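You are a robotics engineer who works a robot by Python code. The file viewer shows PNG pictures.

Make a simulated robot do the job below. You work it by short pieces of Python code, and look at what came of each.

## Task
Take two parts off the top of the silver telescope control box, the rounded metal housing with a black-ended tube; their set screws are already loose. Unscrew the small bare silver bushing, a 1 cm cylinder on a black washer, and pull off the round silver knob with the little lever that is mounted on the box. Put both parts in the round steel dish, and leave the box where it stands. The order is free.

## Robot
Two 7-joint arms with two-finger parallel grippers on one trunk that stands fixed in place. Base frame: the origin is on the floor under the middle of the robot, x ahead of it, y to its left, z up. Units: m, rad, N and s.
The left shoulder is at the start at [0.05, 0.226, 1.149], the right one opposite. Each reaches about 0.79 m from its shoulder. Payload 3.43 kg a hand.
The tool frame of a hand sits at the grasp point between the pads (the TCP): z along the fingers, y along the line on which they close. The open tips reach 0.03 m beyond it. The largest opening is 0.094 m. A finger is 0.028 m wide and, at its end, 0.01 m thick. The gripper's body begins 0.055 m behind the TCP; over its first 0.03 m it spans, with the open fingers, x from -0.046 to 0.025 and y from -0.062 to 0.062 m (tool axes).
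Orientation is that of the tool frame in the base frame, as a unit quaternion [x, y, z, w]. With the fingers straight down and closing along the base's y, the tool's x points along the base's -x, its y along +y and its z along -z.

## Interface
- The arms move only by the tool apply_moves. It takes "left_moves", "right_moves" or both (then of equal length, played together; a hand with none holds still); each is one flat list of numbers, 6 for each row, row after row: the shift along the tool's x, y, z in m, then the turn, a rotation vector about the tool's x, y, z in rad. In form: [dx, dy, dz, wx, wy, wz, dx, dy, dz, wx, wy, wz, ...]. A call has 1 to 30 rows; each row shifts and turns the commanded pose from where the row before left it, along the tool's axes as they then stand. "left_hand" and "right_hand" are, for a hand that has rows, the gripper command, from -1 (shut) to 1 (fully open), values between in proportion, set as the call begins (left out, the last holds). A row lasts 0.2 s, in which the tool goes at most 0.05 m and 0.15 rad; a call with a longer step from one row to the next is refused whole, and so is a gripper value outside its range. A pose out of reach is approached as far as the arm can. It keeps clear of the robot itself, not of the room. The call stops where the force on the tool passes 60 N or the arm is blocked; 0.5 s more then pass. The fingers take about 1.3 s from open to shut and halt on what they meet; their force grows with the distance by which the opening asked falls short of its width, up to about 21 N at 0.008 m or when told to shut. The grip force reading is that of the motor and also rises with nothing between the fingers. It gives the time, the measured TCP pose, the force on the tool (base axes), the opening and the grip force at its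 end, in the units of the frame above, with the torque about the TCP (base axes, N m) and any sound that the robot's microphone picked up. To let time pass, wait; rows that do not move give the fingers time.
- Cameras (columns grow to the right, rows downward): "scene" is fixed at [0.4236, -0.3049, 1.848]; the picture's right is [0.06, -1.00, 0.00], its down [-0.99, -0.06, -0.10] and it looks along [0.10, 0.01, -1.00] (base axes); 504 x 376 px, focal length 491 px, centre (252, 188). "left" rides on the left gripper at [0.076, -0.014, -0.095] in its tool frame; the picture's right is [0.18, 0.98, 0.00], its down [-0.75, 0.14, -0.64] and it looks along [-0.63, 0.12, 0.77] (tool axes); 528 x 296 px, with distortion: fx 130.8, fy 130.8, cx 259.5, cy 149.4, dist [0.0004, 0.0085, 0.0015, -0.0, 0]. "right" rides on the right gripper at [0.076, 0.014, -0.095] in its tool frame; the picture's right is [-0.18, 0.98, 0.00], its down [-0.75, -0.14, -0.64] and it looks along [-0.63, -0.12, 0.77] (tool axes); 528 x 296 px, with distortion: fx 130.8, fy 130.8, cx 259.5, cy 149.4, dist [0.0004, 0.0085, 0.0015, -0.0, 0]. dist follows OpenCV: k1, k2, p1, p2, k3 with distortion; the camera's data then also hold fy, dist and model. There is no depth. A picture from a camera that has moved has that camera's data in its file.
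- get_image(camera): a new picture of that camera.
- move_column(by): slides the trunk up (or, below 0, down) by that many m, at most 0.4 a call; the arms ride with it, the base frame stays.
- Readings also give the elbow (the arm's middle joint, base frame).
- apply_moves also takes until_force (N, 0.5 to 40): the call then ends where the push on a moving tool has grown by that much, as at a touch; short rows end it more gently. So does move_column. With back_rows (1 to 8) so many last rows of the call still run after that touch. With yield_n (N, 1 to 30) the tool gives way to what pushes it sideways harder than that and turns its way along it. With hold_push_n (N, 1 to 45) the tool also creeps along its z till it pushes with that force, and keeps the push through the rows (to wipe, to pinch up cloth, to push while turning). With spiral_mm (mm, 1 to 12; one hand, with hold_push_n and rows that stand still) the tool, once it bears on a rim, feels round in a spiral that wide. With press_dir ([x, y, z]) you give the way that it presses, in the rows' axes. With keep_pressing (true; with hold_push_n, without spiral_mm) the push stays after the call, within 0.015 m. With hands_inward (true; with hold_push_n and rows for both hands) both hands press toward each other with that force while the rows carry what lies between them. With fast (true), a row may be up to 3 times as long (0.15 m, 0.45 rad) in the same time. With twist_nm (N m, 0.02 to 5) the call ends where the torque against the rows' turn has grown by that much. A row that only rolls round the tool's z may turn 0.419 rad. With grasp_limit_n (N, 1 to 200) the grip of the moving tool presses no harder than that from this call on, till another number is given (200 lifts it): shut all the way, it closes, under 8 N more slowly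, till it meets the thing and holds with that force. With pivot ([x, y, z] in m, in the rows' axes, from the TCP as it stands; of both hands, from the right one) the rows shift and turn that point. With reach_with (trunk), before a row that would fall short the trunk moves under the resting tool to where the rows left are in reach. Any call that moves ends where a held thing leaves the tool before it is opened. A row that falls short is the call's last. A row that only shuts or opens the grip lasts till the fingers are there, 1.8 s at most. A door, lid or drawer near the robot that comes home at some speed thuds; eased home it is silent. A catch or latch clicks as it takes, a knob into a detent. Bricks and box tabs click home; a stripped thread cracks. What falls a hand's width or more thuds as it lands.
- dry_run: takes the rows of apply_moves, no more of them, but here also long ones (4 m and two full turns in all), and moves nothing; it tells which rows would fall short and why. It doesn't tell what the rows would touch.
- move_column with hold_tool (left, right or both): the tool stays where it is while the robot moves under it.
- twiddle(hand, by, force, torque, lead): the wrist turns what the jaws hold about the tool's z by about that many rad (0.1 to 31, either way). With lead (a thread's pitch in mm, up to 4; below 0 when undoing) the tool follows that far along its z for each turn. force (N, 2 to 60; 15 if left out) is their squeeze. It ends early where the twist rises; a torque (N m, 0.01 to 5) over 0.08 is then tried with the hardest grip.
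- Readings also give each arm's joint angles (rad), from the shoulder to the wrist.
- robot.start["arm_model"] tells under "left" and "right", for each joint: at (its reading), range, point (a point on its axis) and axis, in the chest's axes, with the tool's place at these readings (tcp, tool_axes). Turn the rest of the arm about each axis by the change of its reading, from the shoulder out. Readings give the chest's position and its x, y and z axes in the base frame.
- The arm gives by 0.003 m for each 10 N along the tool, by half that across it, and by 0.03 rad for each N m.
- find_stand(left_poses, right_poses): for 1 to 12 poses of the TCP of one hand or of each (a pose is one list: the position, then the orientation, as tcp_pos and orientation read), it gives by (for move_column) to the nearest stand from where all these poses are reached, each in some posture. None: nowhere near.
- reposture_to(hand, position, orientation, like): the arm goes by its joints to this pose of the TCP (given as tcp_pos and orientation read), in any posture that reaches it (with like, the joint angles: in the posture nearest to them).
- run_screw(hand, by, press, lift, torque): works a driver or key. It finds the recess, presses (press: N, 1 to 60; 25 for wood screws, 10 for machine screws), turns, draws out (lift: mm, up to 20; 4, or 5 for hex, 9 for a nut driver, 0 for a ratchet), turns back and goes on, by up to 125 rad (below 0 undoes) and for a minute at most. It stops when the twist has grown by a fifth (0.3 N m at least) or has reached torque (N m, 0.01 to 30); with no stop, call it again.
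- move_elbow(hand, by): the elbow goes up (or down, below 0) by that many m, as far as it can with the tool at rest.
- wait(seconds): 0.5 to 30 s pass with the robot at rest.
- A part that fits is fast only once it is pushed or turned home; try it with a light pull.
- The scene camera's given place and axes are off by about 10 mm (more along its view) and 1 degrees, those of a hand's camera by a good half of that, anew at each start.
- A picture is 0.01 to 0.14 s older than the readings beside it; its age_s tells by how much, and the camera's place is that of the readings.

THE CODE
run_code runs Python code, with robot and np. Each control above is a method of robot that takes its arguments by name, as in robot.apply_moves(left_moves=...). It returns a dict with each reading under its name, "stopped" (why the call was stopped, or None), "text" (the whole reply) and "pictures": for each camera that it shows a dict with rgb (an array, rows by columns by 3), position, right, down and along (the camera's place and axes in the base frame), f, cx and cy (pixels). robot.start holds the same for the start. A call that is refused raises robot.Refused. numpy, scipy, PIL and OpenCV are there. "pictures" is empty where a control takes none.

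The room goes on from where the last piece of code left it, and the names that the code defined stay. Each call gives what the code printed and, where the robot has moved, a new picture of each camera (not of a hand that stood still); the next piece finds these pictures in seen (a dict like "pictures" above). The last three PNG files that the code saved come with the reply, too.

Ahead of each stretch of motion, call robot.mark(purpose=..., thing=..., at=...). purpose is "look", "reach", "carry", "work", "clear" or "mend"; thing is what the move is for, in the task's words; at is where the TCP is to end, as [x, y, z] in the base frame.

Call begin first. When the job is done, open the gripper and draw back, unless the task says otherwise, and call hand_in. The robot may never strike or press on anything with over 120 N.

Request:
begin()

```text
The code runs in /workdir/runs/start0.
t: 0.0
left_tcp_pos: [0.4096, -0.0038, 1.1748]
left_orientation: [0.0, 1.0, 0.0, 0.001]
left_wrist_force: [-0.5, -0.2, 0.0]
left_torque: [-0.02, 0.0, 0.01]
left_grip_width: 0.0942
left_grasp_force: 0.1
left_joint angles: [2.039, 0.194, -1.468, 1.424, -1.133, 1.815, -1.833]
left_elbow: [0.3166, 0.2659, 1.2846]
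right_tcp_pos: [0.2819, -0.2972, 1.1895]
right_orientation: [0.001, 1.0, 0.0, 0.0]
right_wrist_force: [0.4, 0.9, -0.4]
right_torque: [0.0, 0.0, 0.03]
right_grip_width: 0.094
right_grasp_force: 0.1
right_joint angles: [0.108, 2.176, 0.463, 2.087, -0.759, 1.691, -2.457]
right_elbow: [0.0471, -0.47, 1.3304]
trunk travel left (down, up): [-0.176, 0.091]
chest position: [0.0013, 0.0005, 1.1477]
chest axes: [[1.0, 0.0002, 0.0], [-0.0002, 1.0, 0.0], [0.0, 0.0, 1.0]]
at 0 s; pictures: scene, right, left
```

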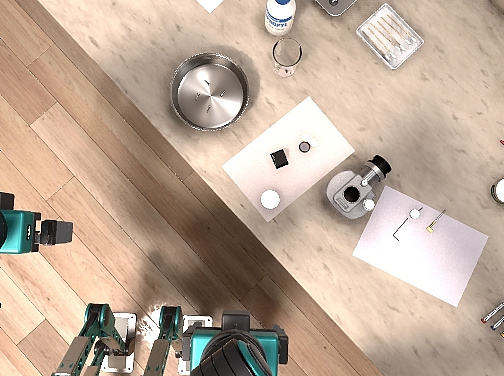

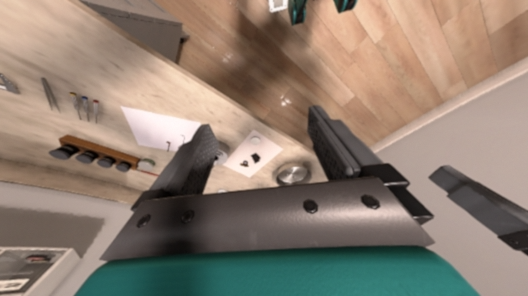

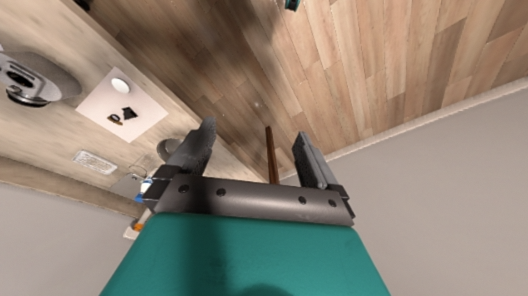

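```python
from PIL import Image
import cv2, os
print(os.getcwd())
S=robot.start
print(S.keys())
for k,p in S['pictures'].items():
    print(k,{a:(b if a!='rgb' else b.shape) for a,b in p.items()})
print(S['arm_model'])
def crop(p,box,s,name):
    im=Image.fromarray(p['rgb']).crop(box)
    im=im.resize((im.width*s,im.height*s),Image.BICUBIC); im.save(name)
sc=S['pictures']['scene']
crop(sc,(310,140,410,240),10,'a.png')
crop(sc,(0,0,504,376),3,'b.png')
crop(S['pictures']['left'],(0,30,180,190),6,'c.png')
```

```text
/workdir/runs/start0
dict_keys(['stopped', 'text', 't', 'left_tcp_pos', 'left_orientation', 'left_wrist_force', 'left_torque', 'left_grip_width', 'left_grasp_force', 'left_joint angles', 'left_elbow', 'right_tcp_pos', 'right_orientation', 'right_wrist_force', 'right_torque', 'right_grip_width', 'right_grasp_force', 'right_joint angles', 'right_elbow', 'trunk travel left (down, up)', 'chest position', 'chest axes', 'pictures', 'arm_model'])
scene {'position': array([ 0.4236, -0.3049,  1.848 ]), 'right': array([ 0.0633, -0.998 ,  0.    ]), 'down': array([-0.9931, -0.063 , -0.0987]), 'along': array([ 0.0985,  0.0062, -0.9951]), 'f': 491.2, 'cx': 252.0, 'cy': 188.0, 'age_s': 0.048, 'rgb': (376, 504, 3)}
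right {'position': array([ 0.2056, -0.2815,  1.285 ]), 'right': array([ 1.828e-01,  9.832e-01, -5.000e-04]), 'down': array([ 0.7545, -0.14  ,  0.6413]), 'along': array([ 0.6304, -0.1175, -0.7673]), 'f': 130.8, 'cx': 259.5, 'cy': 149.4, 'fy': 130.8, 'dist': array([ 0.0004,  0.0085,  0.0015, -0.    ,  0.    ]), 'model': 'radial', 'age_s': 0.037, 'rgb': (296, 528, 3)}
left {'position': array([ 0.3334, -0.0177,  1.2704]), 'right': array([-1.857e-01,  9.826e-01,  2.000e-04]), 'down': array([0.7533, 0.1422, 0.642 ]), 'along': array([ 0.6308,  0.1193, -0.7667]), 'f': 130.8, 'cx': 259.5, 'cy': 149.4, 'fy': 130.8, 'dist': array([ 0.0004,  0.0085,  0.0015, -0.    ,  0.    ]), 'model': 'radial', 'age_s': 0.026, 'rgb': (296, 528, 3)}
{'left': {'at': [2.03942, 0.1946, -1.46765, 1.42349, -1.13307, 1.81444, -1.83347], 'range': [[-1.15192, 2.96706], [-0.40143, 2.56563], [-2.56563, 2.56563], [0.03491, 2.51327], [-2.86234, 2.86234], [-2.00713, 2.00713], [-3.00197, 3.00197]], 'point': [[0.05, 0.1612, 0.0], [0.05, 0.2256, 0.0], [0.1298, 0.2432, 0.0404], [0.3184, 0.2648, 0.1382], [0.3591, 0.1834, 0.1692], [0.4095, -0.004, 0.2175], [0.4096, -0.004, 0.1625]], 'axis': [[0.0, -1.0, 0.0], [-0.4516, 0.0, 0.8922], [-0.8754, -0.1933, -0.4431], [0.4669, -0.101, -0.8785], [-0.2521, 0.937, -0.2417], [0.9656, 0.2601, 0.0009], [-0.001, 0.0002, 1.0]], 'slides': [False, False, False, False, False, False, False], 'tcp': [0.4097, -0.004, 0.0275], 'tool_axes': [[-1.0, -0.0005, -0.001], [-0.0005, 1.0, -0.0002], [0.001, -0.0002, -1.0]]}, 'right': {'at': [0.10891, 2.17712, 0.46216, 2.08811, -0.75852, 1.69192, -2.45777], 'range': [[-1.15192, 2.96706], [-0.40143, 2.56563], [-2.56563, 2.56563], [0.03491, 2.51327], [-2.86234, 2.86234], [-2.00713, 2.00713], [-3.00197, 3.00197]], 'point': [[0.05, -0.1612, 0.0], [0.05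, -0.2256, 0.0], [0.0444, -0.3005, 0.0516], [0.0482, -0.4702, 0.1813], [0.1279, -0.423, 0.2071], [0.2817, -0.2975, 0.2313], [0.2817, -0.2975, 0.1763]], 'axis': [[0.0, -1.0, 0.0], [-0.9941, 0.0, -0.1086], [-0.0619, -0.8218, 0.5664], [-0.5232, 0.51, 0.6828], [0.7693, 0.6273, 0.1209], [-0.6319, 0.775, -0.0001], [0.0001, 0.0, -1.0]], 'slides': [False, False, False, False, False, False, False], 'tcp': [0.2817, -0.2975, 0.0413], 'tool_axes': [[-1.0, -0.0003, -0.0001], [-0.0003, 1.0, 0.0], [0.0001, 0.0, -1.0]]}}
at 0 s; pictures: a.png, b.png, c.png
```

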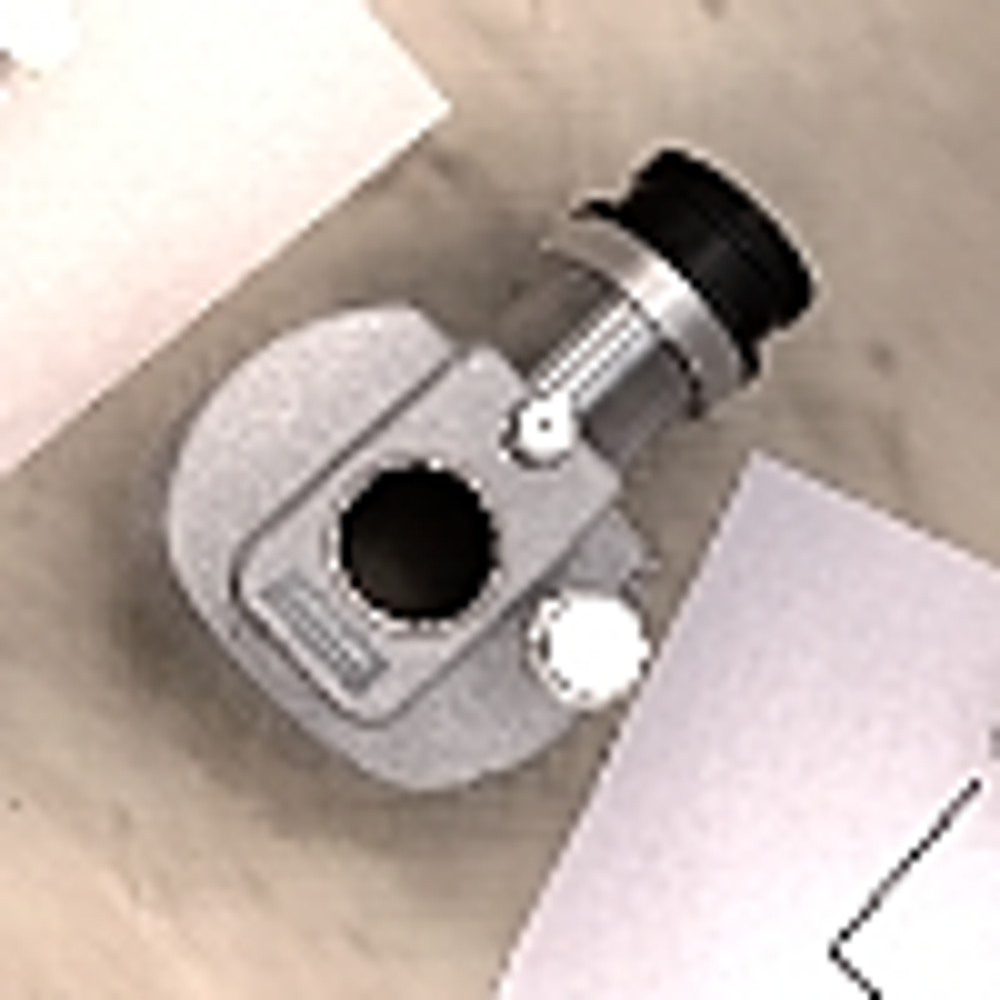

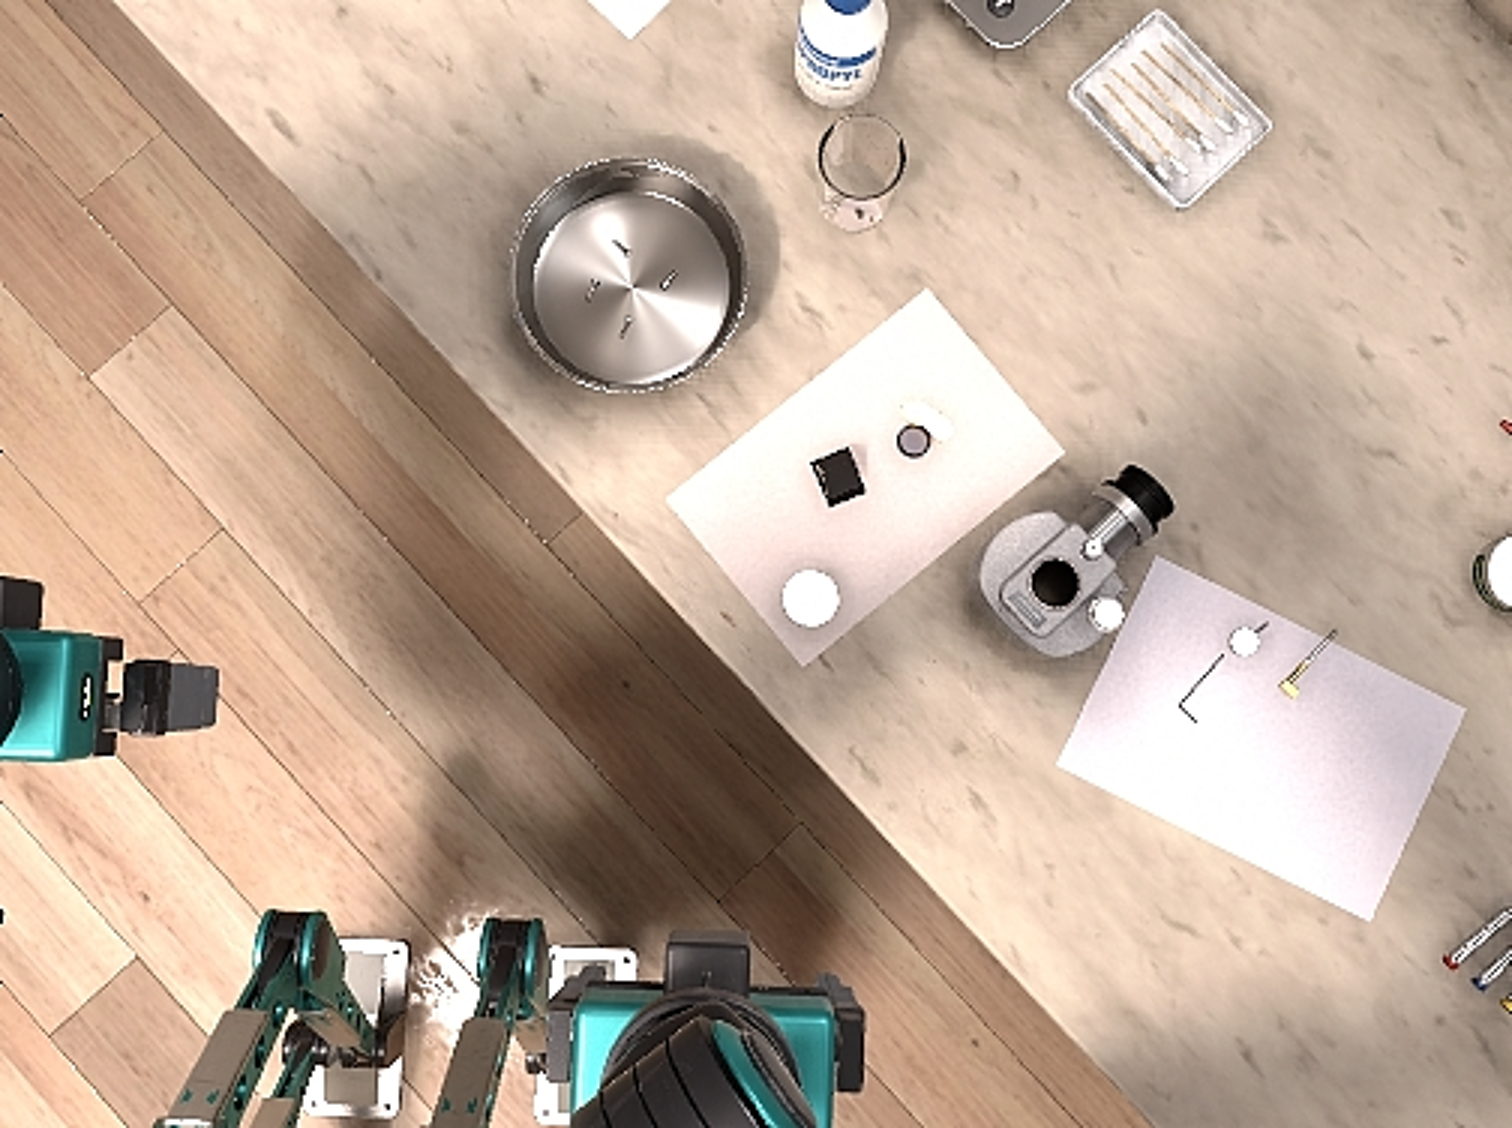

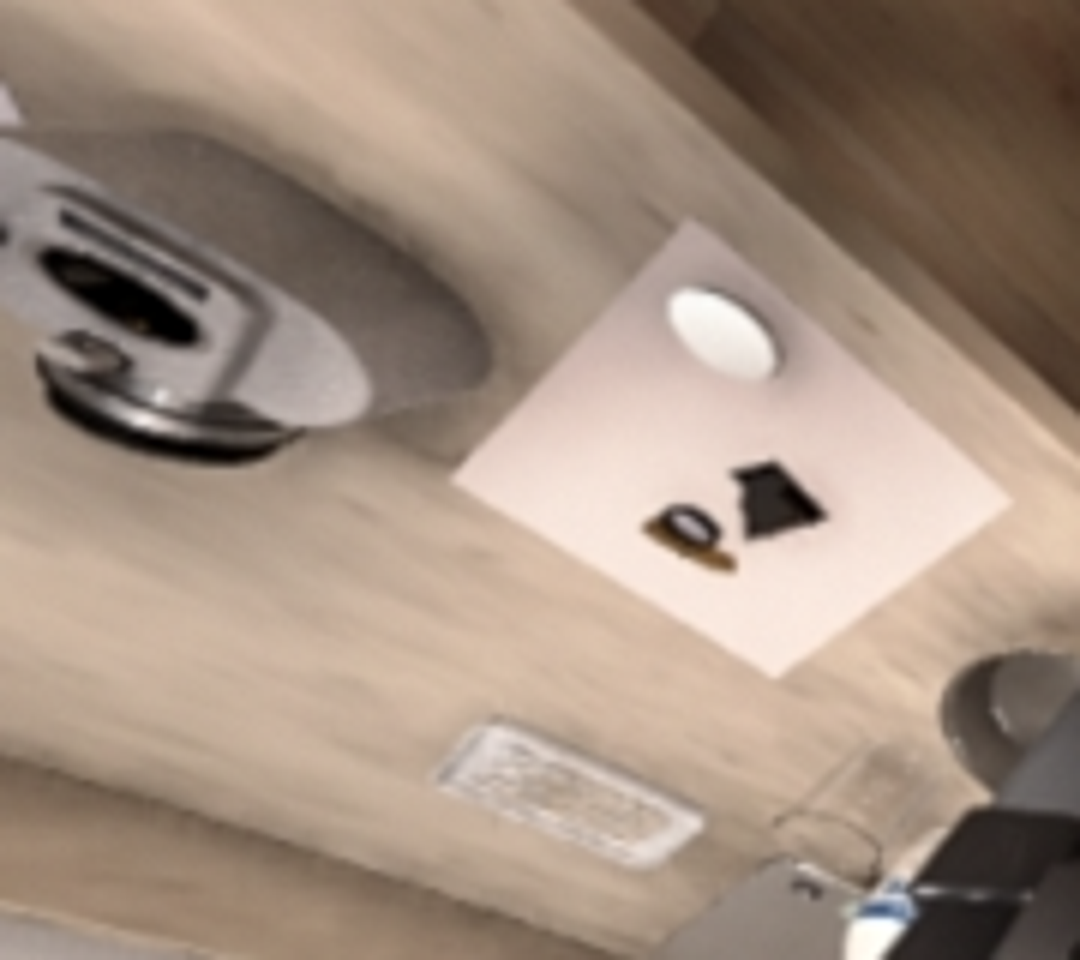

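```python
from scipy.spatial.transform import Rotation as Rot
from scipy.optimize import least_squares
def ray(p,u,v):
    if 'dist' in p:
        K=np.array([[p['f'],0,p['cx']],[0,p['fy'],p['cy']],[0,0,1]])
        x,y=cv2.undistortPointsIter(np.array([[[u,v]]],float),K,np.array(p['dist'],float),None,None,(3,200,1e-10))[0,0]
    else:
        x=(u-p['cx'])/p['f'];y=(v-p['cy'])/p['f']
    d=x*p['right']+y*p['down']+p['along']
    return np.array(p['position']),d/np.linalg.norm(d)
def proj(p,X):
    X=np.atleast_2d(X)-p['position']
    x=X@p['right']/(X@p['along']);y=X@p['down']/(X@p['along'])
    if 'dist' in p:
        k1,k2,p1,p2,k3=p['dist'];r2=x*x+y*y;k=1+k1*r2+k2*r2**2
        x,y=x*k+2*p1*x*y+p2*(r2+2*x*x),y*k+p1*(r2+2*y*y)+2*p2*x*y
    return np.c_[p['cx']+p['f']*x,p['cy']+p['f']*y]
def tri(rays):
    A=np.zeros((3,3));b=np.zeros(3)
    for o,d in rays:
        M=np.eye(3)-np.outer(d,d);A+=M;b+=M@o
    X=np.linalg.solve(A,b)
    return X,[float(np.linalg.norm(np.cross(X-o,d))) for o,d in rays]
def atz(r,z):
    o,d=r;return o+d*(z-o[2])/d[2]
np.set_printoptions(precision=4,suppress=True)
L0=S['pictures']['left'];R0=S['pictures']['right']
for a,b in [((803,666),(688,218)),((1064,454),(452,482)),((927,289),(778,678)),((666,498),(1012,500)),((1055,582),(120,298)),((1093,548),(68,348)),((810,598),(720,333))]:
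    print(tri([ray(sc,a[0]/3,a[1]/3),ray(L0,b[0]/6,b[1]/6+30)]))
crop(R0,(100,90,330,200),6,'c.png')
```

```text
(array([ 0.4488, -0.3344,  0.912 ]), [0.00469411717395689, 0.004694117173956868])
(array([ 0.5936, -0.4962,  0.9069]), [0.007634432256889492, 0.007634432256889319])
(array([ 0.6964, -0.4043,  0.906 ]), [0.009280368011921575, 0.00928036801192184])
(array([ 0.549 , -0.2426,  0.9125]), [0.006969916846194301, 0.006969916846194162])
(array([ 0.5057, -0.4836,  0.9556]), [0.007137343223391331, 0.007137343223391325])
(array([ 0.5264, -0.505 ,  0.9609]), [0.008070056572274305, 0.008070056572274454])
(array([ 0.4903, -0.3369,  0.9183]), [0.0063118804540281, 0.006311880454028072])
at 0 s; pictures: c.png
```

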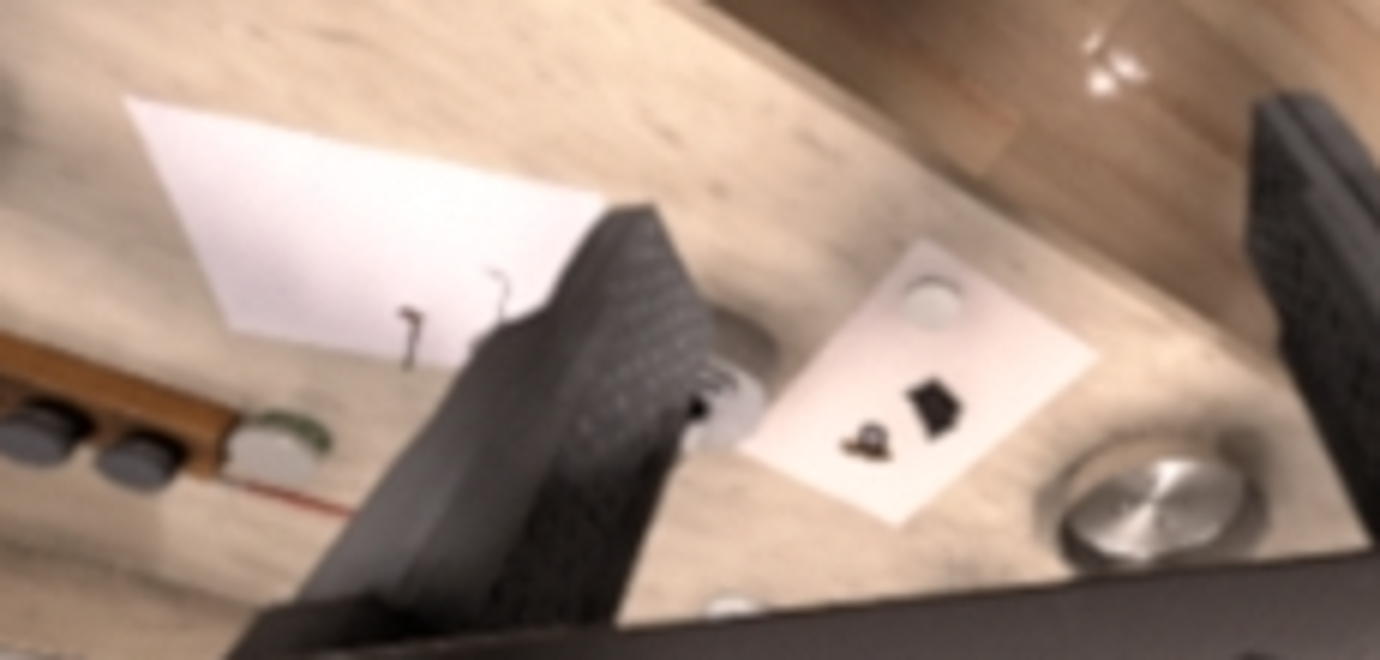

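```python
for a,b,c in [((803,666),(688,218),(921,236)),((1064,454),(452,482),(737,449)),((927,289),(778,678),(898,526)),((666,498),(1012,500),(1100,354))]:
    r1,r2,r3=ray(sc,a[0]/3,a[1]/3),ray(L0,b[0]/6,b[1]/6+30),ray(R0,c[0]/6+100,c[1]/6+90)
    print(tri([r1,r3]),tri([r2,r3]))
for n,(u,v),z in [('bush',(364.5,182.7),.965),('knob',(369.3,204.9),.965),('hole',(351.8,194.5),.955),('dish',(632/3,288/3),.91),('tube end',(385,161),.94),('label',(342,203.5),.955)]:
    print(n,atz(ray(sc,u,v),z))
help(robot.dry_run)
help(robot.twiddle)
help(robot.apply_moves)
print([a for a in dir(robot) if not a.startswith('_')])
```

```text
(array([ 0.4529, -0.3421,  0.8651]), [0.008024308525949186, 0.008024308525949111]) (array([ 0.4437, -0.3485,  0.8914]), [0.007252035994898874, 0.007252035994899154])
(array([ 0.6004, -0.5095,  0.8807]), [0.012070074951341875, 0.012070074951341807]) (array([ 0.5954, -0.5198,  0.8871]), [0.00404915022759826, 0.004049150227598226])
(array([ 0.709 , -0.4128,  0.8811]), [0.011367334864472972, 0.01136733486447302]) (array([ 0.6992, -0.4219,  0.8901]), [0.002622559463457129, 0.002622559463457121])
(array([ 0.5606, -0.2421,  0.8723]), [0.0060905827507863105, 0.006090582750786283]) (array([ 0.5454, -0.2515,  0.8975]), [0.005330330551923803, 0.005330330551923807])
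bush [ 0.5335 -0.5018  0.965 ]
knob [ 0.4939 -0.5121  0.965 ]
hole [ 0.5116 -0.4818  0.955 ]
dish [ 0.6917 -0.207   0.91  ]
tube end [ 0.5798 -0.544   0.94  ]
label [ 0.4941 -0.4647  0.955 ]
Help on function call in module __main__:

call(**given)

Help on function call in module __main__:

call(**given)

Help on function call in module __main__:

call(**given)

['Refused', 'start']
at 0 s; pictures: none, as the robot has not moved
```

```python
last=S
def pose(r=None):
    r=r or last
    return np.array(r['right_tcp_pos']),Rot.from_quat(r['right_orientation'])
DOWN=Rot.from_quat([0,1,0,0])
def ori(yaw,tilt=0):
    # yaw about base z (deg); tilt leans the fingers outward along that heading
    return Rot.from_euler('z',yaw,degrees=True)*Rot.from_euler('y',-tilt,degrees=True)*DOWN
def rows_from(poses,p0=None,R0_=None):
    if p0 is None: p0,R0_=pose()
    out=[]
    for p,R in poses:
        out+=list(R0_.inv().apply(np.array(p)-p0))+list((R0_.inv()*R).as_rotvec())
        p0,R0_=np.array(p),R
    return [float(a) for a in out]
def line(p1,R1,step=0.025,astep=0.09,n=None,p0=None,R0_=None,ease=True):
    if p0 is None: p0,R0_=pose()
    p1=np.array(p1,float);rv=(R0_.inv()*R1).as_rotvec()
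    if n is None: n=max(2,int(np.ceil(max(np.linalg.norm(p1-p0)/step,np.linalg.norm(rv)/astep))))
    s=np.arange(1,n+1)/n
    if ease: s=s*s*(3-2*s)
    return [(p0+(p1-p0)*a,R0_*Rot.from_rotvec(rv*a)) for a in s]
def show(r):
    print({k:r.get(k) for k in ['t','stopped','right_tcp_pos','right_orientation','right_wrist_force','right_torque','right_grip_width','right_grasp_force','right_joint angles','right_elbow','chest position']})
r=robot.dry_run(right_moves=rows_from([((0.42,-0.44,1.10),ori(-25)),((0.495,-0.52,1.05),ori(-38)),((0.495,-0.52,0.98),ori(-38)),((0.495,-0.52,1.04),ori(-38)),((0.66,-0.23,1.02),ori(0,25)),((0.67,-0.23,0.93),ori(0,25)),((0.66,-0.23,1.02),ori(0,25)),((0.535,-0.515,1.04),ori(-38)),((0.535,-0.515,0.98),ori(-38))]))
print(r['text'])
```

```text
right hand would fall short: row 5, 6, 7, 8 (row 5: joint 1, 2 at its end (1 is at the shoulder); short by 0.049 m and 0.105 rad; another posture of the arm reaches the last pose; with reach_with the robot looks for a place from which the rows are in reach)
at 0 s; pictures: scene
```

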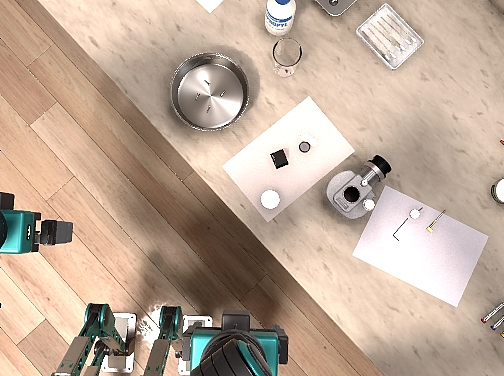

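```python
M=S['arm_model']['right']
q0=np.array(M['at']);rng=np.array(M['range']);PT=np.array(M['point']);AX=np.array(M['axis'])
chest=np.array(S['chest position'])
def fk(q,full=False):
    R=Rot.identity();t=np.zeros(3);pts=[]
    for i in range(7):
        pts.append(R.apply(PT[i])+t+chest)
        Ri=Rot.from_rotvec(AX[i]/np.linalg.norm(AX[i])*(q[i]-q0[i]))
        t=t+R.apply(PT[i]-Ri.apply(PT[i]));R=R*Ri
    p=R.apply(M['tcp'])+t+chest;Rt=R*Rot.from_matrix(np.array(M['tool_axes']).T)
    return (p,Rt,pts) if full else (p,Rt)
def ik(p,R,seed,w=0.003):
    seed=np.clip(seed,rng[:,0]+1e-3,rng[:,1]-1e-3)
    def f(q):
        a,b=fk(q);return np.r_[a-p,0.3*(b*R.inv()).as_rotvec(),w*(q-seed)]
    s=least_squares(f,seed,bounds=(rng[:,0],rng[:,1]));return s.x,np.linalg.norm(s.fun[:6])
P1=np.array((0.44,-0.46,1.10));Rw1=ori(-30)
for seed in [[1.9,0.9,-1.4,1.2,-1.1,1.7,-1.5],[1.9,0.9,1.4,1.2,-1.1,1.7,-1.5],[1.6,0.9,-1.4,1.2,-1.1,1.7,-1.5],[1.3,0.9,-1.0,1.2,-1.5,1.7,-1.5]]:
    q,e=ik(P1,Rw1,np.array(seed));print(q,e,fk(q,True)[2][3])
    if e<0.002:
        for s in np.linspace(0,1,7):
            p,R,pts=fk(q0+(q-q0)*s,True);print('   ',p,R.apply([0,0,1]),pts[3])
        qq=q
        for p,R in [((0.495,-0.52,1.05),ori(-38)),((0.495,-0.52,0.98),ori(-38)),((0.67,-0.23,1.02),ori(0,18)),((0.67,-0.23,0.93),ori(0,18)),((0.535,-0.515,0.98),ori(-38))]:
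            qq,e=ik(np.array(p),R,qq);print(' >',qq,round(e,4),fk(qq,True)[2][3])
```

```text
[ 1.9045  1.2224 -1.5479  1.4393 -1.4987  1.919  -2.3866] 3.9206534090329475e-05 [ 0.1669 -0.5038  1.1883]
    [ 0.283 -0.297  1.189] [ 0.0001  0.     -1.    ] [ 0.0495 -0.4697  1.329 ]
    [ 0.2936 -0.3721  1.1899] [ 0.1056  0.1139 -0.9879] [ 0.0165 -0.498   1.2782]
    [ 0.3053 -0.4281  1.1644] [ 0.158   0.2156 -0.9636] [ 0.0127 -0.5176  1.223 ]
    [ 0.3296 -0.4566  1.1268] [ 0.1531  0.2846 -0.9464] [ 0.0361 -0.5277  1.1776]
    [ 0.3659 -0.4616  1.0952] [ 0.1041  0.2887 -0.9517] [ 0.0784 -0.5283  1.1536]
    [ 0.4059 -0.4571  1.0835] [ 0.0421  0.1971 -0.9795] [ 0.1266 -0.52    1.1573]
    [ 0.44 -0.46  1.1 ] [-0.  0. -1.] [ 0.1669 -0.5038  1.1883]
 > [ 1.7934  1.0804 -1.6014  1.0247 -1.5675  1.7668 -2.5351] 0.0 [ 0.2082 -0.4837  1.1826]
 > [ 1.6571  1.1165 -1.6304  1.0804 -1.5459  1.6045 -2.5149] 0.0 [ 0.2021 -0.4893  1.1596]
 > [ 1.6773  0.4203 -1.6013  0.8372 -1.636   1.3585 -2.7145] 0.0001 [ 0.3353 -0.3308  1.1775]
 > [ 1.5312  0.4254 -1.6359  0.8488 -1.6807  1.201  -2.6867] 0.0 [ 0.336  -0.3323  1.1352]
 > [ 1.6395  0.9415 -1.6205  0.8181 -1.5453  1.6026 -2.6021] 0.0 [ 0.2459 -0.4589  1.1601]
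[ 1.66    1.2067 -1.2174  1.4402 -1.5968  2.0071 -2.3842] 0.00029011866769360116 [ 0.1759 -0.5023  1.1658]
    [ 0.283 -0.297  1.189] [ 0.0001  0.     -1.    ] [ 0.0495 -0.4697  1.329 ]
    [ 0.2955 -0.3702  1.1925] [ 0.1063  0.0889 -0.9904] [ 0.0216 -0.4978  1.2797]
    [ 0.3072 -0.428   1.1717] [ 0.1589  0.1667 -0.9731] [ 0.0189 -0.5174  1.2266]
    [ 0.3288 -0.4618  1.1375] [ 0.1579  0.2218 -0.9622] [ 0.0404 -0.5276  1.1807]
    [ 0.3622 -0.4721  1.1059] [ 0.1145  0.2292 -0.9666] [ 0.0802 -0.5282  1.1519]
    [ 0.4019 -0.4674  1.0904] [ 0.0522  0.1606 -0.9856] [ 0.1291 -0.5195  1.1464]
    [ 0.44   -0.46    1.0998] [ 0.0007  0.0002 -1.    ] [ 0.1759 -0.5023  1.1658]
 > [ 1.6129  1.0694 -1.2851  1.0247 -1.7249  1.8559 -2.542 ] 0.0 [ 0.2138 -0.4823  1.1602]
 > [ 1.4632  1.1078 -1.3092  1.0804 -1.6917  1.6934 -2.5192] 0.0 [ 0.204  -0.4883  1.1364]
 > [ 1.5823  0.4126 -1.3624  0.8373 -1.8327  1.4474 -2.7293] 0.0001 [ 0.3374 -0.329   1.1551]
 > [ 1.4338  0.4204 -1.3946  0.8488 -1.8744  1.2909 -2.7066] 0.0 [ 0.3345 -0.3311  1.1122]
 > [ 1.5106  0.9344 -1.3362  0.8181 -1.7249  1.6815 -2.6072] 0.0 [ 0.2474 -0.4579  1.1406]
[ 1.8084  1.2195 -1.4188  1.4393 -1.5358  1.9531 -2.3847] 4.0178106872241966e-05 [ 0.1703 -0.5035  1.1797]
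    [ 0.283 -0.297  1.189] [ 0.0001  0.     -1.    ] [ 0.0495 -0.4697  1.329 ]
    [ 0.2943 -0.3713  1.191 ] [ 0.1057  0.1037 -0.989 ] [ 0.0184 -0.4978  1.279 ]
    [ 0.3059 -0.4282  1.1674] [ 0.1581  0.1958 -0.9678] [ 0.0149 -0.5174  1.2247]
    [ 0.329  -0.4589  1.1311] [ 0.1549  0.2593 -0.9533] [ 0.0374 -0.5276  1.1792]
    [ 0.3641 -0.4662  1.0995] [ 0.1082  0.265  -0.9581] [ 0.0786 -0.5283  1.1533]
    [ 0.4041 -0.4615  1.0863] [ 0.046   0.1828 -0.9821] [ 0.1271 -0.5199  1.1533]
    [ 0.44 -0.46  1.1 ] [-0.  0. -1.] [ 0.1703 -0.5035  1.1797]
 > [ 1.7221  1.0794 -1.4773  1.0247 -1.6282  1.8016 -2.5361] 0.0 [ 0.2101 -0.4835  1.1738]
 > [ 1.5812  1.1164 -1.5054  1.0804 -1.602   1.6389 -2.515 ] 0.0 [ 0.2026 -0.4893  1.1506]
 > [ 1.6401  0.4198 -1.5081  0.8373 -1.7127  1.3934 -2.7182] 0.0001 [ 0.3361 -0.3307  1.1687]
 > [ 1.4932  0.426  -1.542   0.8488 -1.7565  1.2364 -2.6923] 0.0 [ 0.3354 -0.3324  1.1262]
 > [ 1.589   0.9413 -1.5098  0.8181 -1.6148  1.6333 -2.6024] 0.0 [ 0.2463 -0.4589  1.1525]
[ 1.6627  1.2065 -1.2207  1.4395 -1.596   2.0071 -2.3844] 6.973646054483515e-05 [ 0.176  -0.5023  1.1661]
    [ 0.283 -0.297  1.189] [ 0.0001  0.     -1.    ] [ 0.0495 -0.4697  1.329 ]
    [ 0.2955 -0.3702  1.1925] [ 0.1063  0.0891 -0.9903] [ 0.0215 -0.4978  1.2797]
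    [ 0.3071 -0.428   1.1716] [ 0.1588  0.1672 -0.973 ] [ 0.0188 -0.5174  1.2265]
    [ 0.3288 -0.4618  1.1374] [ 0.1577  0.2225 -0.9621] [ 0.0404 -0.5276  1.1806]
    [ 0.3623 -0.472   1.1058] [ 0.114   0.2299 -0.9665] [ 0.0803 -0.5282  1.1519]
    [ 0.402  -0.4674  1.0904] [ 0.0516  0.161  -0.9856] [ 0.1291 -0.5194  1.1466]
    [ 0.44 -0.46  1.1 ] [ 0.0001  0.     -1.    ] [ 0.176  -0.5023  1.1661]
 > [ 1.6146  1.0696 -1.2881  1.0247 -1.7234  1.8551 -2.5419] 0.0 [ 0.2137 -0.4823  1.1604]
 > [ 1.465   1.108  -1.3123  1.0804 -1.6902  1.6925 -2.5191] 0.0 [ 0.2039 -0.4883  1.1367]
 > [ 1.5832  0.4128 -1.3646  0.8373 -1.8308  1.4466 -2.7291] 0.0001 [ 0.3374 -0.329   1.1554]
 > [ 1.4347  0.4206 -1.3969  0.8488 -1.8725  1.2901 -2.7063] 0.0 [ 0.3345 -0.3311  1.1124]
 > [ 1.5118  0.9345 -1.3389  0.8181 -1.7232  1.6807 -2.6071] 0.0 [ 0.2474 -0.4579  1.1407]
at 0 s; pictures: none, as the robot has not moved
```

```python
robot.mark(purpose="reach",thing="round silver knob on the control box",at=[0.495,-0.52,0.985])
last=robot.reposture_to(hand="right",position=[float(a) for a in P1],orientation=[float(a) for a in Rw1.as_quat()],like=[1.9,1.22,-1.55,1.44,-1.5,1.92,-2.39])
print(last['text'])
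g=robot.get_image(camera="right");print(g.keys())
R1=g['pictures']['right'];r1=last
crop(R1,(180,90,340,200),8,'a.png')
```

```text
t: 4.0
left_tcp_pos: [0.4096, -0.0038, 1.1747]
left_orientation: [0.0, 1.0, 0.0, 0.001]
left_wrist_force: [1.3, -0.4, 0.0]
left_torque: [0.0, 0.0, 0.01]
left_grip_width: 0.0942
left_grasp_force: 0.0
left_joint angles: [2.044, 0.195, -1.477, 1.428, -1.127, 1.806, -1.834]
left_elbow: [0.317, 0.2634, 1.2875]
right_tcp_pos: [0.4404, -0.4613, 1.1007]
right_orientation: [0.259, 0.966, 0.0, -0.001]
right_wrist_force: [0.1, 0.1, 1.1]
right_torque: [-0.02, -0.01, -0.02]
right_grip_width: 0.094
right_grasp_force: 0.0
right_joint angles: [1.885, 1.218, -1.531, 1.435, -1.506, 1.92, -2.388]
right_elbow: [0.1668, -0.504, 1.1894]
trunk travel left (down, up): [-0.176, 0.091]
chest position: [-0.0011, 0.0001, 1.1497]
chest axes: [[1.0, 0.0, 0.0], [0.0, 1.0, -0.0001], [0.0, 0.0001, 1.0]]
dict_keys(['stopped', 'text', 'taken', 'pictures'])
at 4 s; pictures: scene, right, a.png
```

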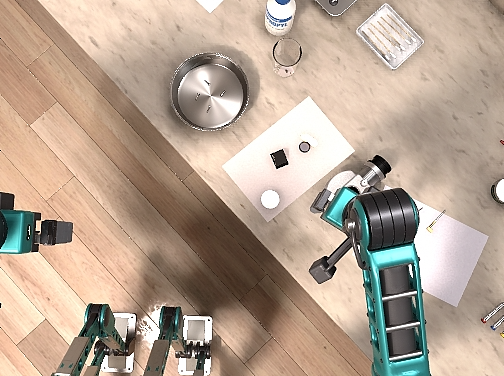

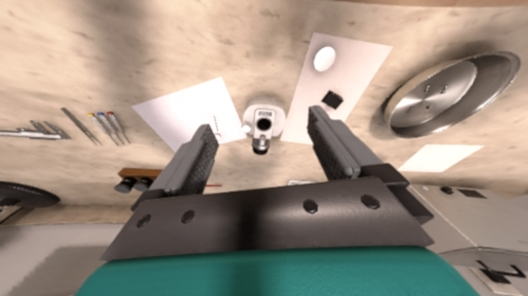

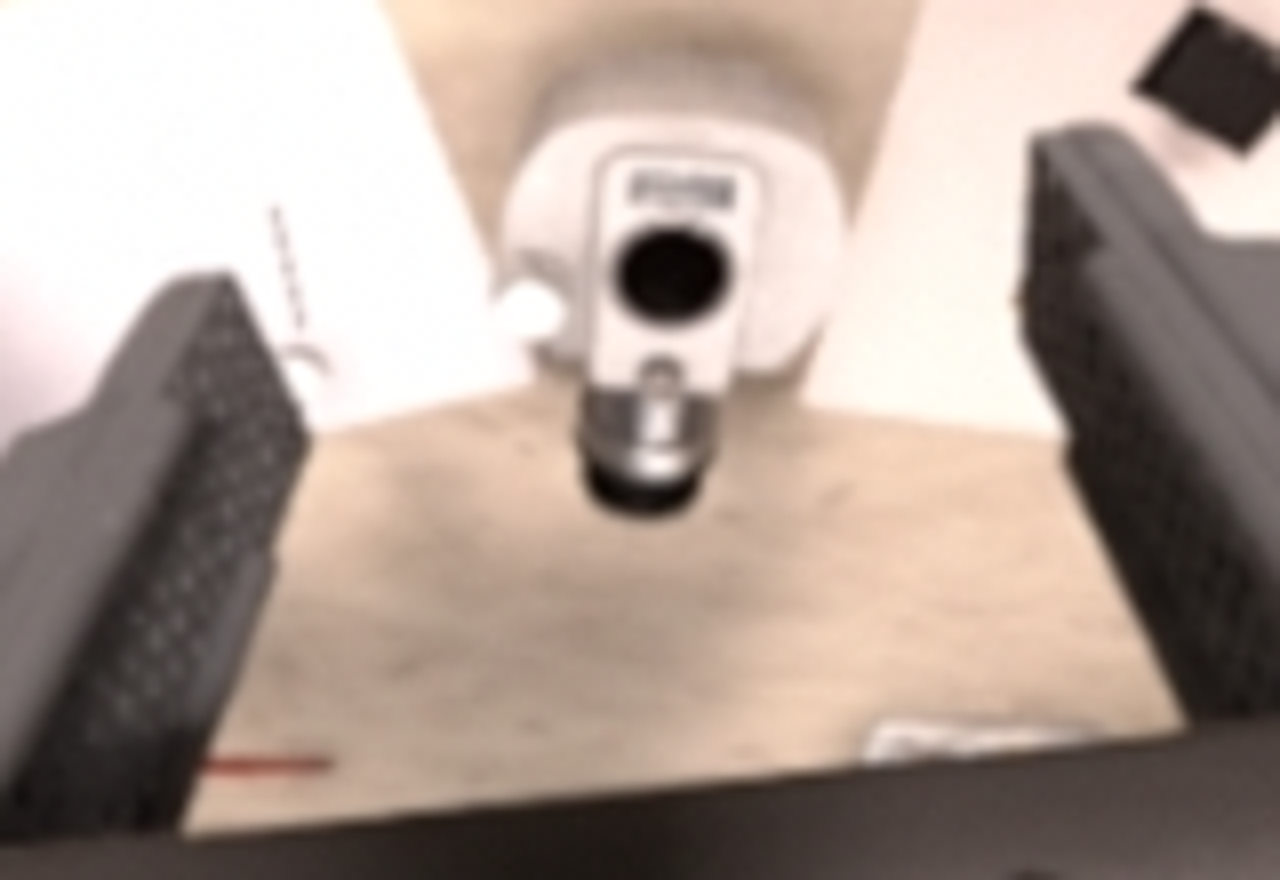

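```python
def avg(cam,n=6):
    ps=[robot.get_image(camera=cam)['pictures'][cam] for _ in range(n)]
    p=dict(ps[-1]);p['rgb']=np.mean([a['rgb'].astype(float) for a in ps],0).round().astype(np.uint8);return p
R1=avg('right')
crop(R1,(120,20,400,170),5,'a.png')
crop(R1,(370,35,528,180),7,'b.png')
print(R1['position'])
```

```text
[ 0.3819 -0.4082  1.1949]
at 4 s; pictures: a.png, b.png
```

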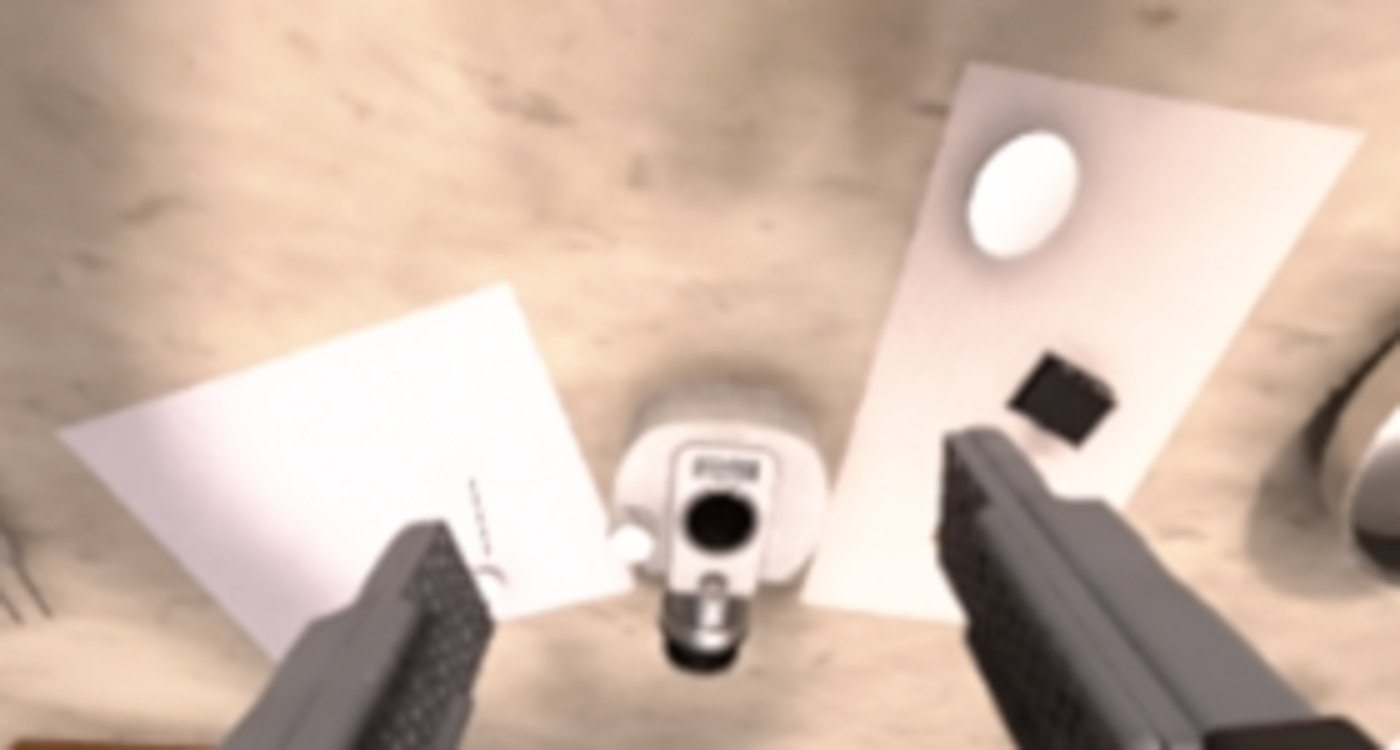

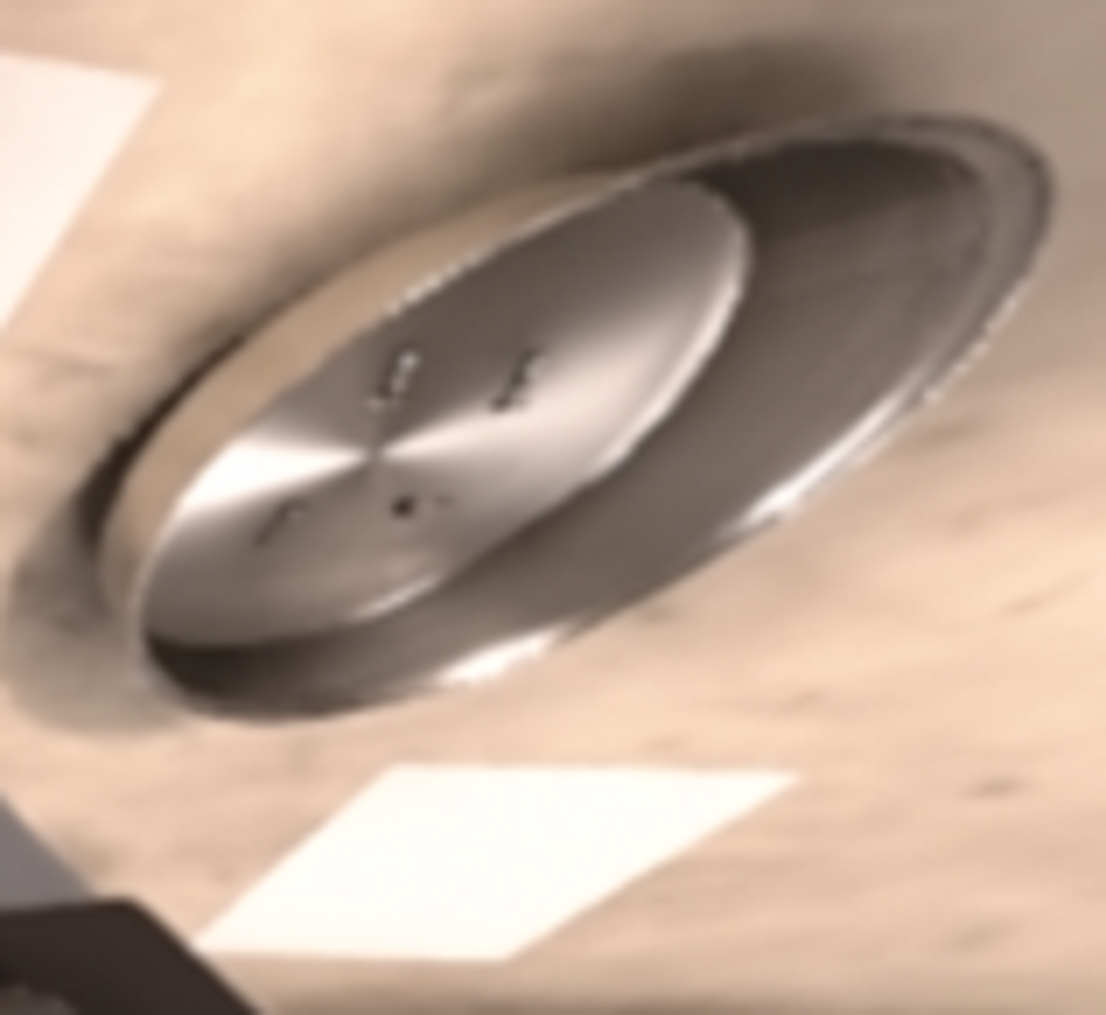

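```python
views={'sc':(sc,'s'),'L0':(L0,'l'),'R0':(R0,'r'),'R1':(R1,'r')}
obs=[]
def add(v,off,s,d,sig=0.5):
    for k,(a,b) in d.items(): obs.append((v,k,off[0]+a/s,off[1]+b/s,sig))
add('sc',(0,0),3,dict(tA1=(803,666),tA2=(1064,454),tA3=(927,289),tA4=(666,498),tB1=(1057,765),tB2=(1371,922),tB3=(1466,710),tB4=(1157,555),tC=(631,38),dish=(632,288),disc=(810,598)))
add('sc',(310,140),10,dict(hole=(418,543),bush=(545,427),knob=(594,648),label=(320,635)))
add('L0',(0,30),6,dict(tA1=(688,218),tA2=(452,482),tA3=(778,678),tA4=(1012,500),hole=(122,298),bush=(68,348),disc=(720,333)),0.7)
add('R0',(100,90),6,dict(tA1=(921,236),tA2=(737,449),tA3=(898,526),tA4=(1100,354),tB2=(123,97),tB3=(229,329),disc=(932,305),dish=(1152,505)))
add('R1',(120,20),5,dict(tA1=(968,61),tA2=(801,603),tA4=(1366,131),tB1=(509,282),tB2=(56,432),disc=(1023,195)))
add('R1',(180,90),8,dict(hole=(672,275),knob=(530,311),label=(683,190),bush=(658,400)))
add('R1',(370,35),7,dict(dish=(372,455),tC=(393,764)))
def adj(p,e):
    B=np.c_[p['right'],p['down'],p['along']];U,_,Vt=np.linalg.svd(B);B=U@Vt
    B2=B@Rot.from_rotvec(e[3:]).as_matrix()
    q=dict(p);q['position']=p['position']+B@e[:3];q['right'],q['down'],q['along']=B2.T;return q
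def ba(extra=None):
    names=sorted({o[1] for o in obs})
    X0=[]
    for n in names:
        rs=[ray(views[o[0]][0],o[2],o[3]) for o in obs if o[1]==n]
        X0.append(tri(rs)[0] if len(rs)>1 else atz(rs[0],0.9))
    x0=np.r_[np.zeros(18),0.9,np.ravel(X0)]
    sg=np.r_[[.007,.007,.012],[.012]*3,[.004]*3,[.008]*3,[.004]*3,[.008]*3]
    def f(x):
        E=dict(s=x[:6],l=x[6:12],r=x[12:18]);X=dict(zip(names,x[19:].reshape(-1,3)))
        V={k:adj(p,E[c]) for k,(p,c) in views.items()}
        r=[(proj(V[v],X[k])[0]-(u,w))/s for v,k,u,w,s in obs]
        out=np.r_[np.ravel(r),x[:18]/sg,[(X[n][2]-x[18])/0.0003 for n in names if n[0]=='t']]
        if extra: out=np.r_[out,extra(E,X)]
        return out
    s=least_squares(f,x0,x_scale=0.01);x=s.x
    cov=np.linalg.pinv(s.jac.T@s.jac);sd=np.sqrt(np.diag(cov))
    E=dict(s=x[:6],l=x[6:12],r=x[12:18]);X=dict(zip(names,x[19:].reshape(-1,3)))
    print(E,'sd r',sd[12:18],'table',x[18],sd[18])
    for i,n in enumerate(names): print(n,X[n],sd[19+3*i:22+3*i])
    res=s.fun[:2*len(obs)].reshape(-1,2)
    print('rms',np.sqrt((res**2).mean()),[(o[0],o[1],r.round(1)) for o,r in zip(obs,res) if np.abs(r).max()>1.5])
    return E,X
E,X=ba()
```

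```text
{'s': array([ 0.0043,  0.0043, -0.0005, -0.0125,  0.0074,  0.0225]), 'l': array([ 0.0043, -0.0013, -0.0061,  0.0045, -0.0082, -0.002 ]), 'r': array([-0.0017,  0.0024,  0.0069, -0.0108,  0.0062, -0.0035])} sd r [0.0023 0.0027 0.0029 0.0036 0.0034 0.0039] table 0.9076631978863449 0.003980461111097754
bush [ 0.5145 -0.5148  0.965 ] [0.0029 0.0024 0.0041]
disc [ 0.4798 -0.3461  0.916 ] [0.0029 0.0024 0.0041]
dish [ 0.6751 -0.225   0.9198] [0.0043 0.0035 0.0042]
hole [ 0.4928 -0.4929  0.9573] [0.0027 0.0023 0.004 ]
knob [ 0.4744 -0.5238  0.9647] [0.0027 0.0026 0.0054]
label [ 0.475  -0.475   0.9618] [0.0028 0.0024 0.0057]
tA1 [ 0.4371 -0.3435  0.9077] [0.0027 0.0023 0.004 ]
tA2 [ 0.5811 -0.5069  0.9077] [0.0033 0.0026 0.004 ]
tA3 [ 0.6854 -0.415   0.9076] [0.004 0.003 0.004]
tA4 [ 0.5408 -0.2513  0.9077] [0.0034 0.0029 0.004 ]
tB1 [ 0.3813 -0.5064  0.9077] [0.0022 0.002  0.004 ]
tB2 [ 0.2912 -0.7063  0.9076] [0.0019 0.0022 0.004 ]
tB3 [ 0.4261 -0.7668  0.9077] [0.0026 0.0028 0.004 ]
tB4 [ 0.5175 -0.5681  0.9077] [0.0029 0.0026 0.004 ]
tC [ 0.8461 -0.2148  0.9076] [0.0056 0.004  0.004 ]
rms 0.4984693360591435 [('R1', 'bush', array([ 0.5, -2.1]))]
at 4 s; pictures: none, as the robot has not moved
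```

```python
robot.mark(purpose="reach",thing="round silver knob on the control box",at=[0.4744,-0.5238,0.985])
CMD=[P1.copy(),Rw1]
def go(poses,**kw):
    global last
    last=robot.apply_moves(right_moves=rows_from(poses),**kw);show(last);return last
go(line((0.4744,-0.5238,1.022),ori(-34),step=0.018),right_hand=-0.05)
R2=avg('right');r2=last
crop(R2,(205,85,325,185),10,'a.png')
crop(R2,(120,0,440,170),5,'b.png')
```

```text
{'t': 5.6, 'stopped': None, 'right_tcp_pos': [0.474, -0.5225, 1.0222], 'right_orientation': [0.29, 0.957, -0.002, -0.001], 'right_wrist_force': [0.1, -0.2, 0.8], 'right_torque': [-0.02, 0.01, 0.0], 'right_grip_width': 0.0448, 'right_grasp_force': 0.0, 'right_joint angles': [1.719, 1.176, -1.578, 1.164, -1.574, 1.714, -2.566], 'right_elbow': [0.1828, -0.499, 1.1668], 'chest position': [-0.0011, 0.0001, 1.1497]}
at 6 s; pictures: scene, right, a.png, b.png
```

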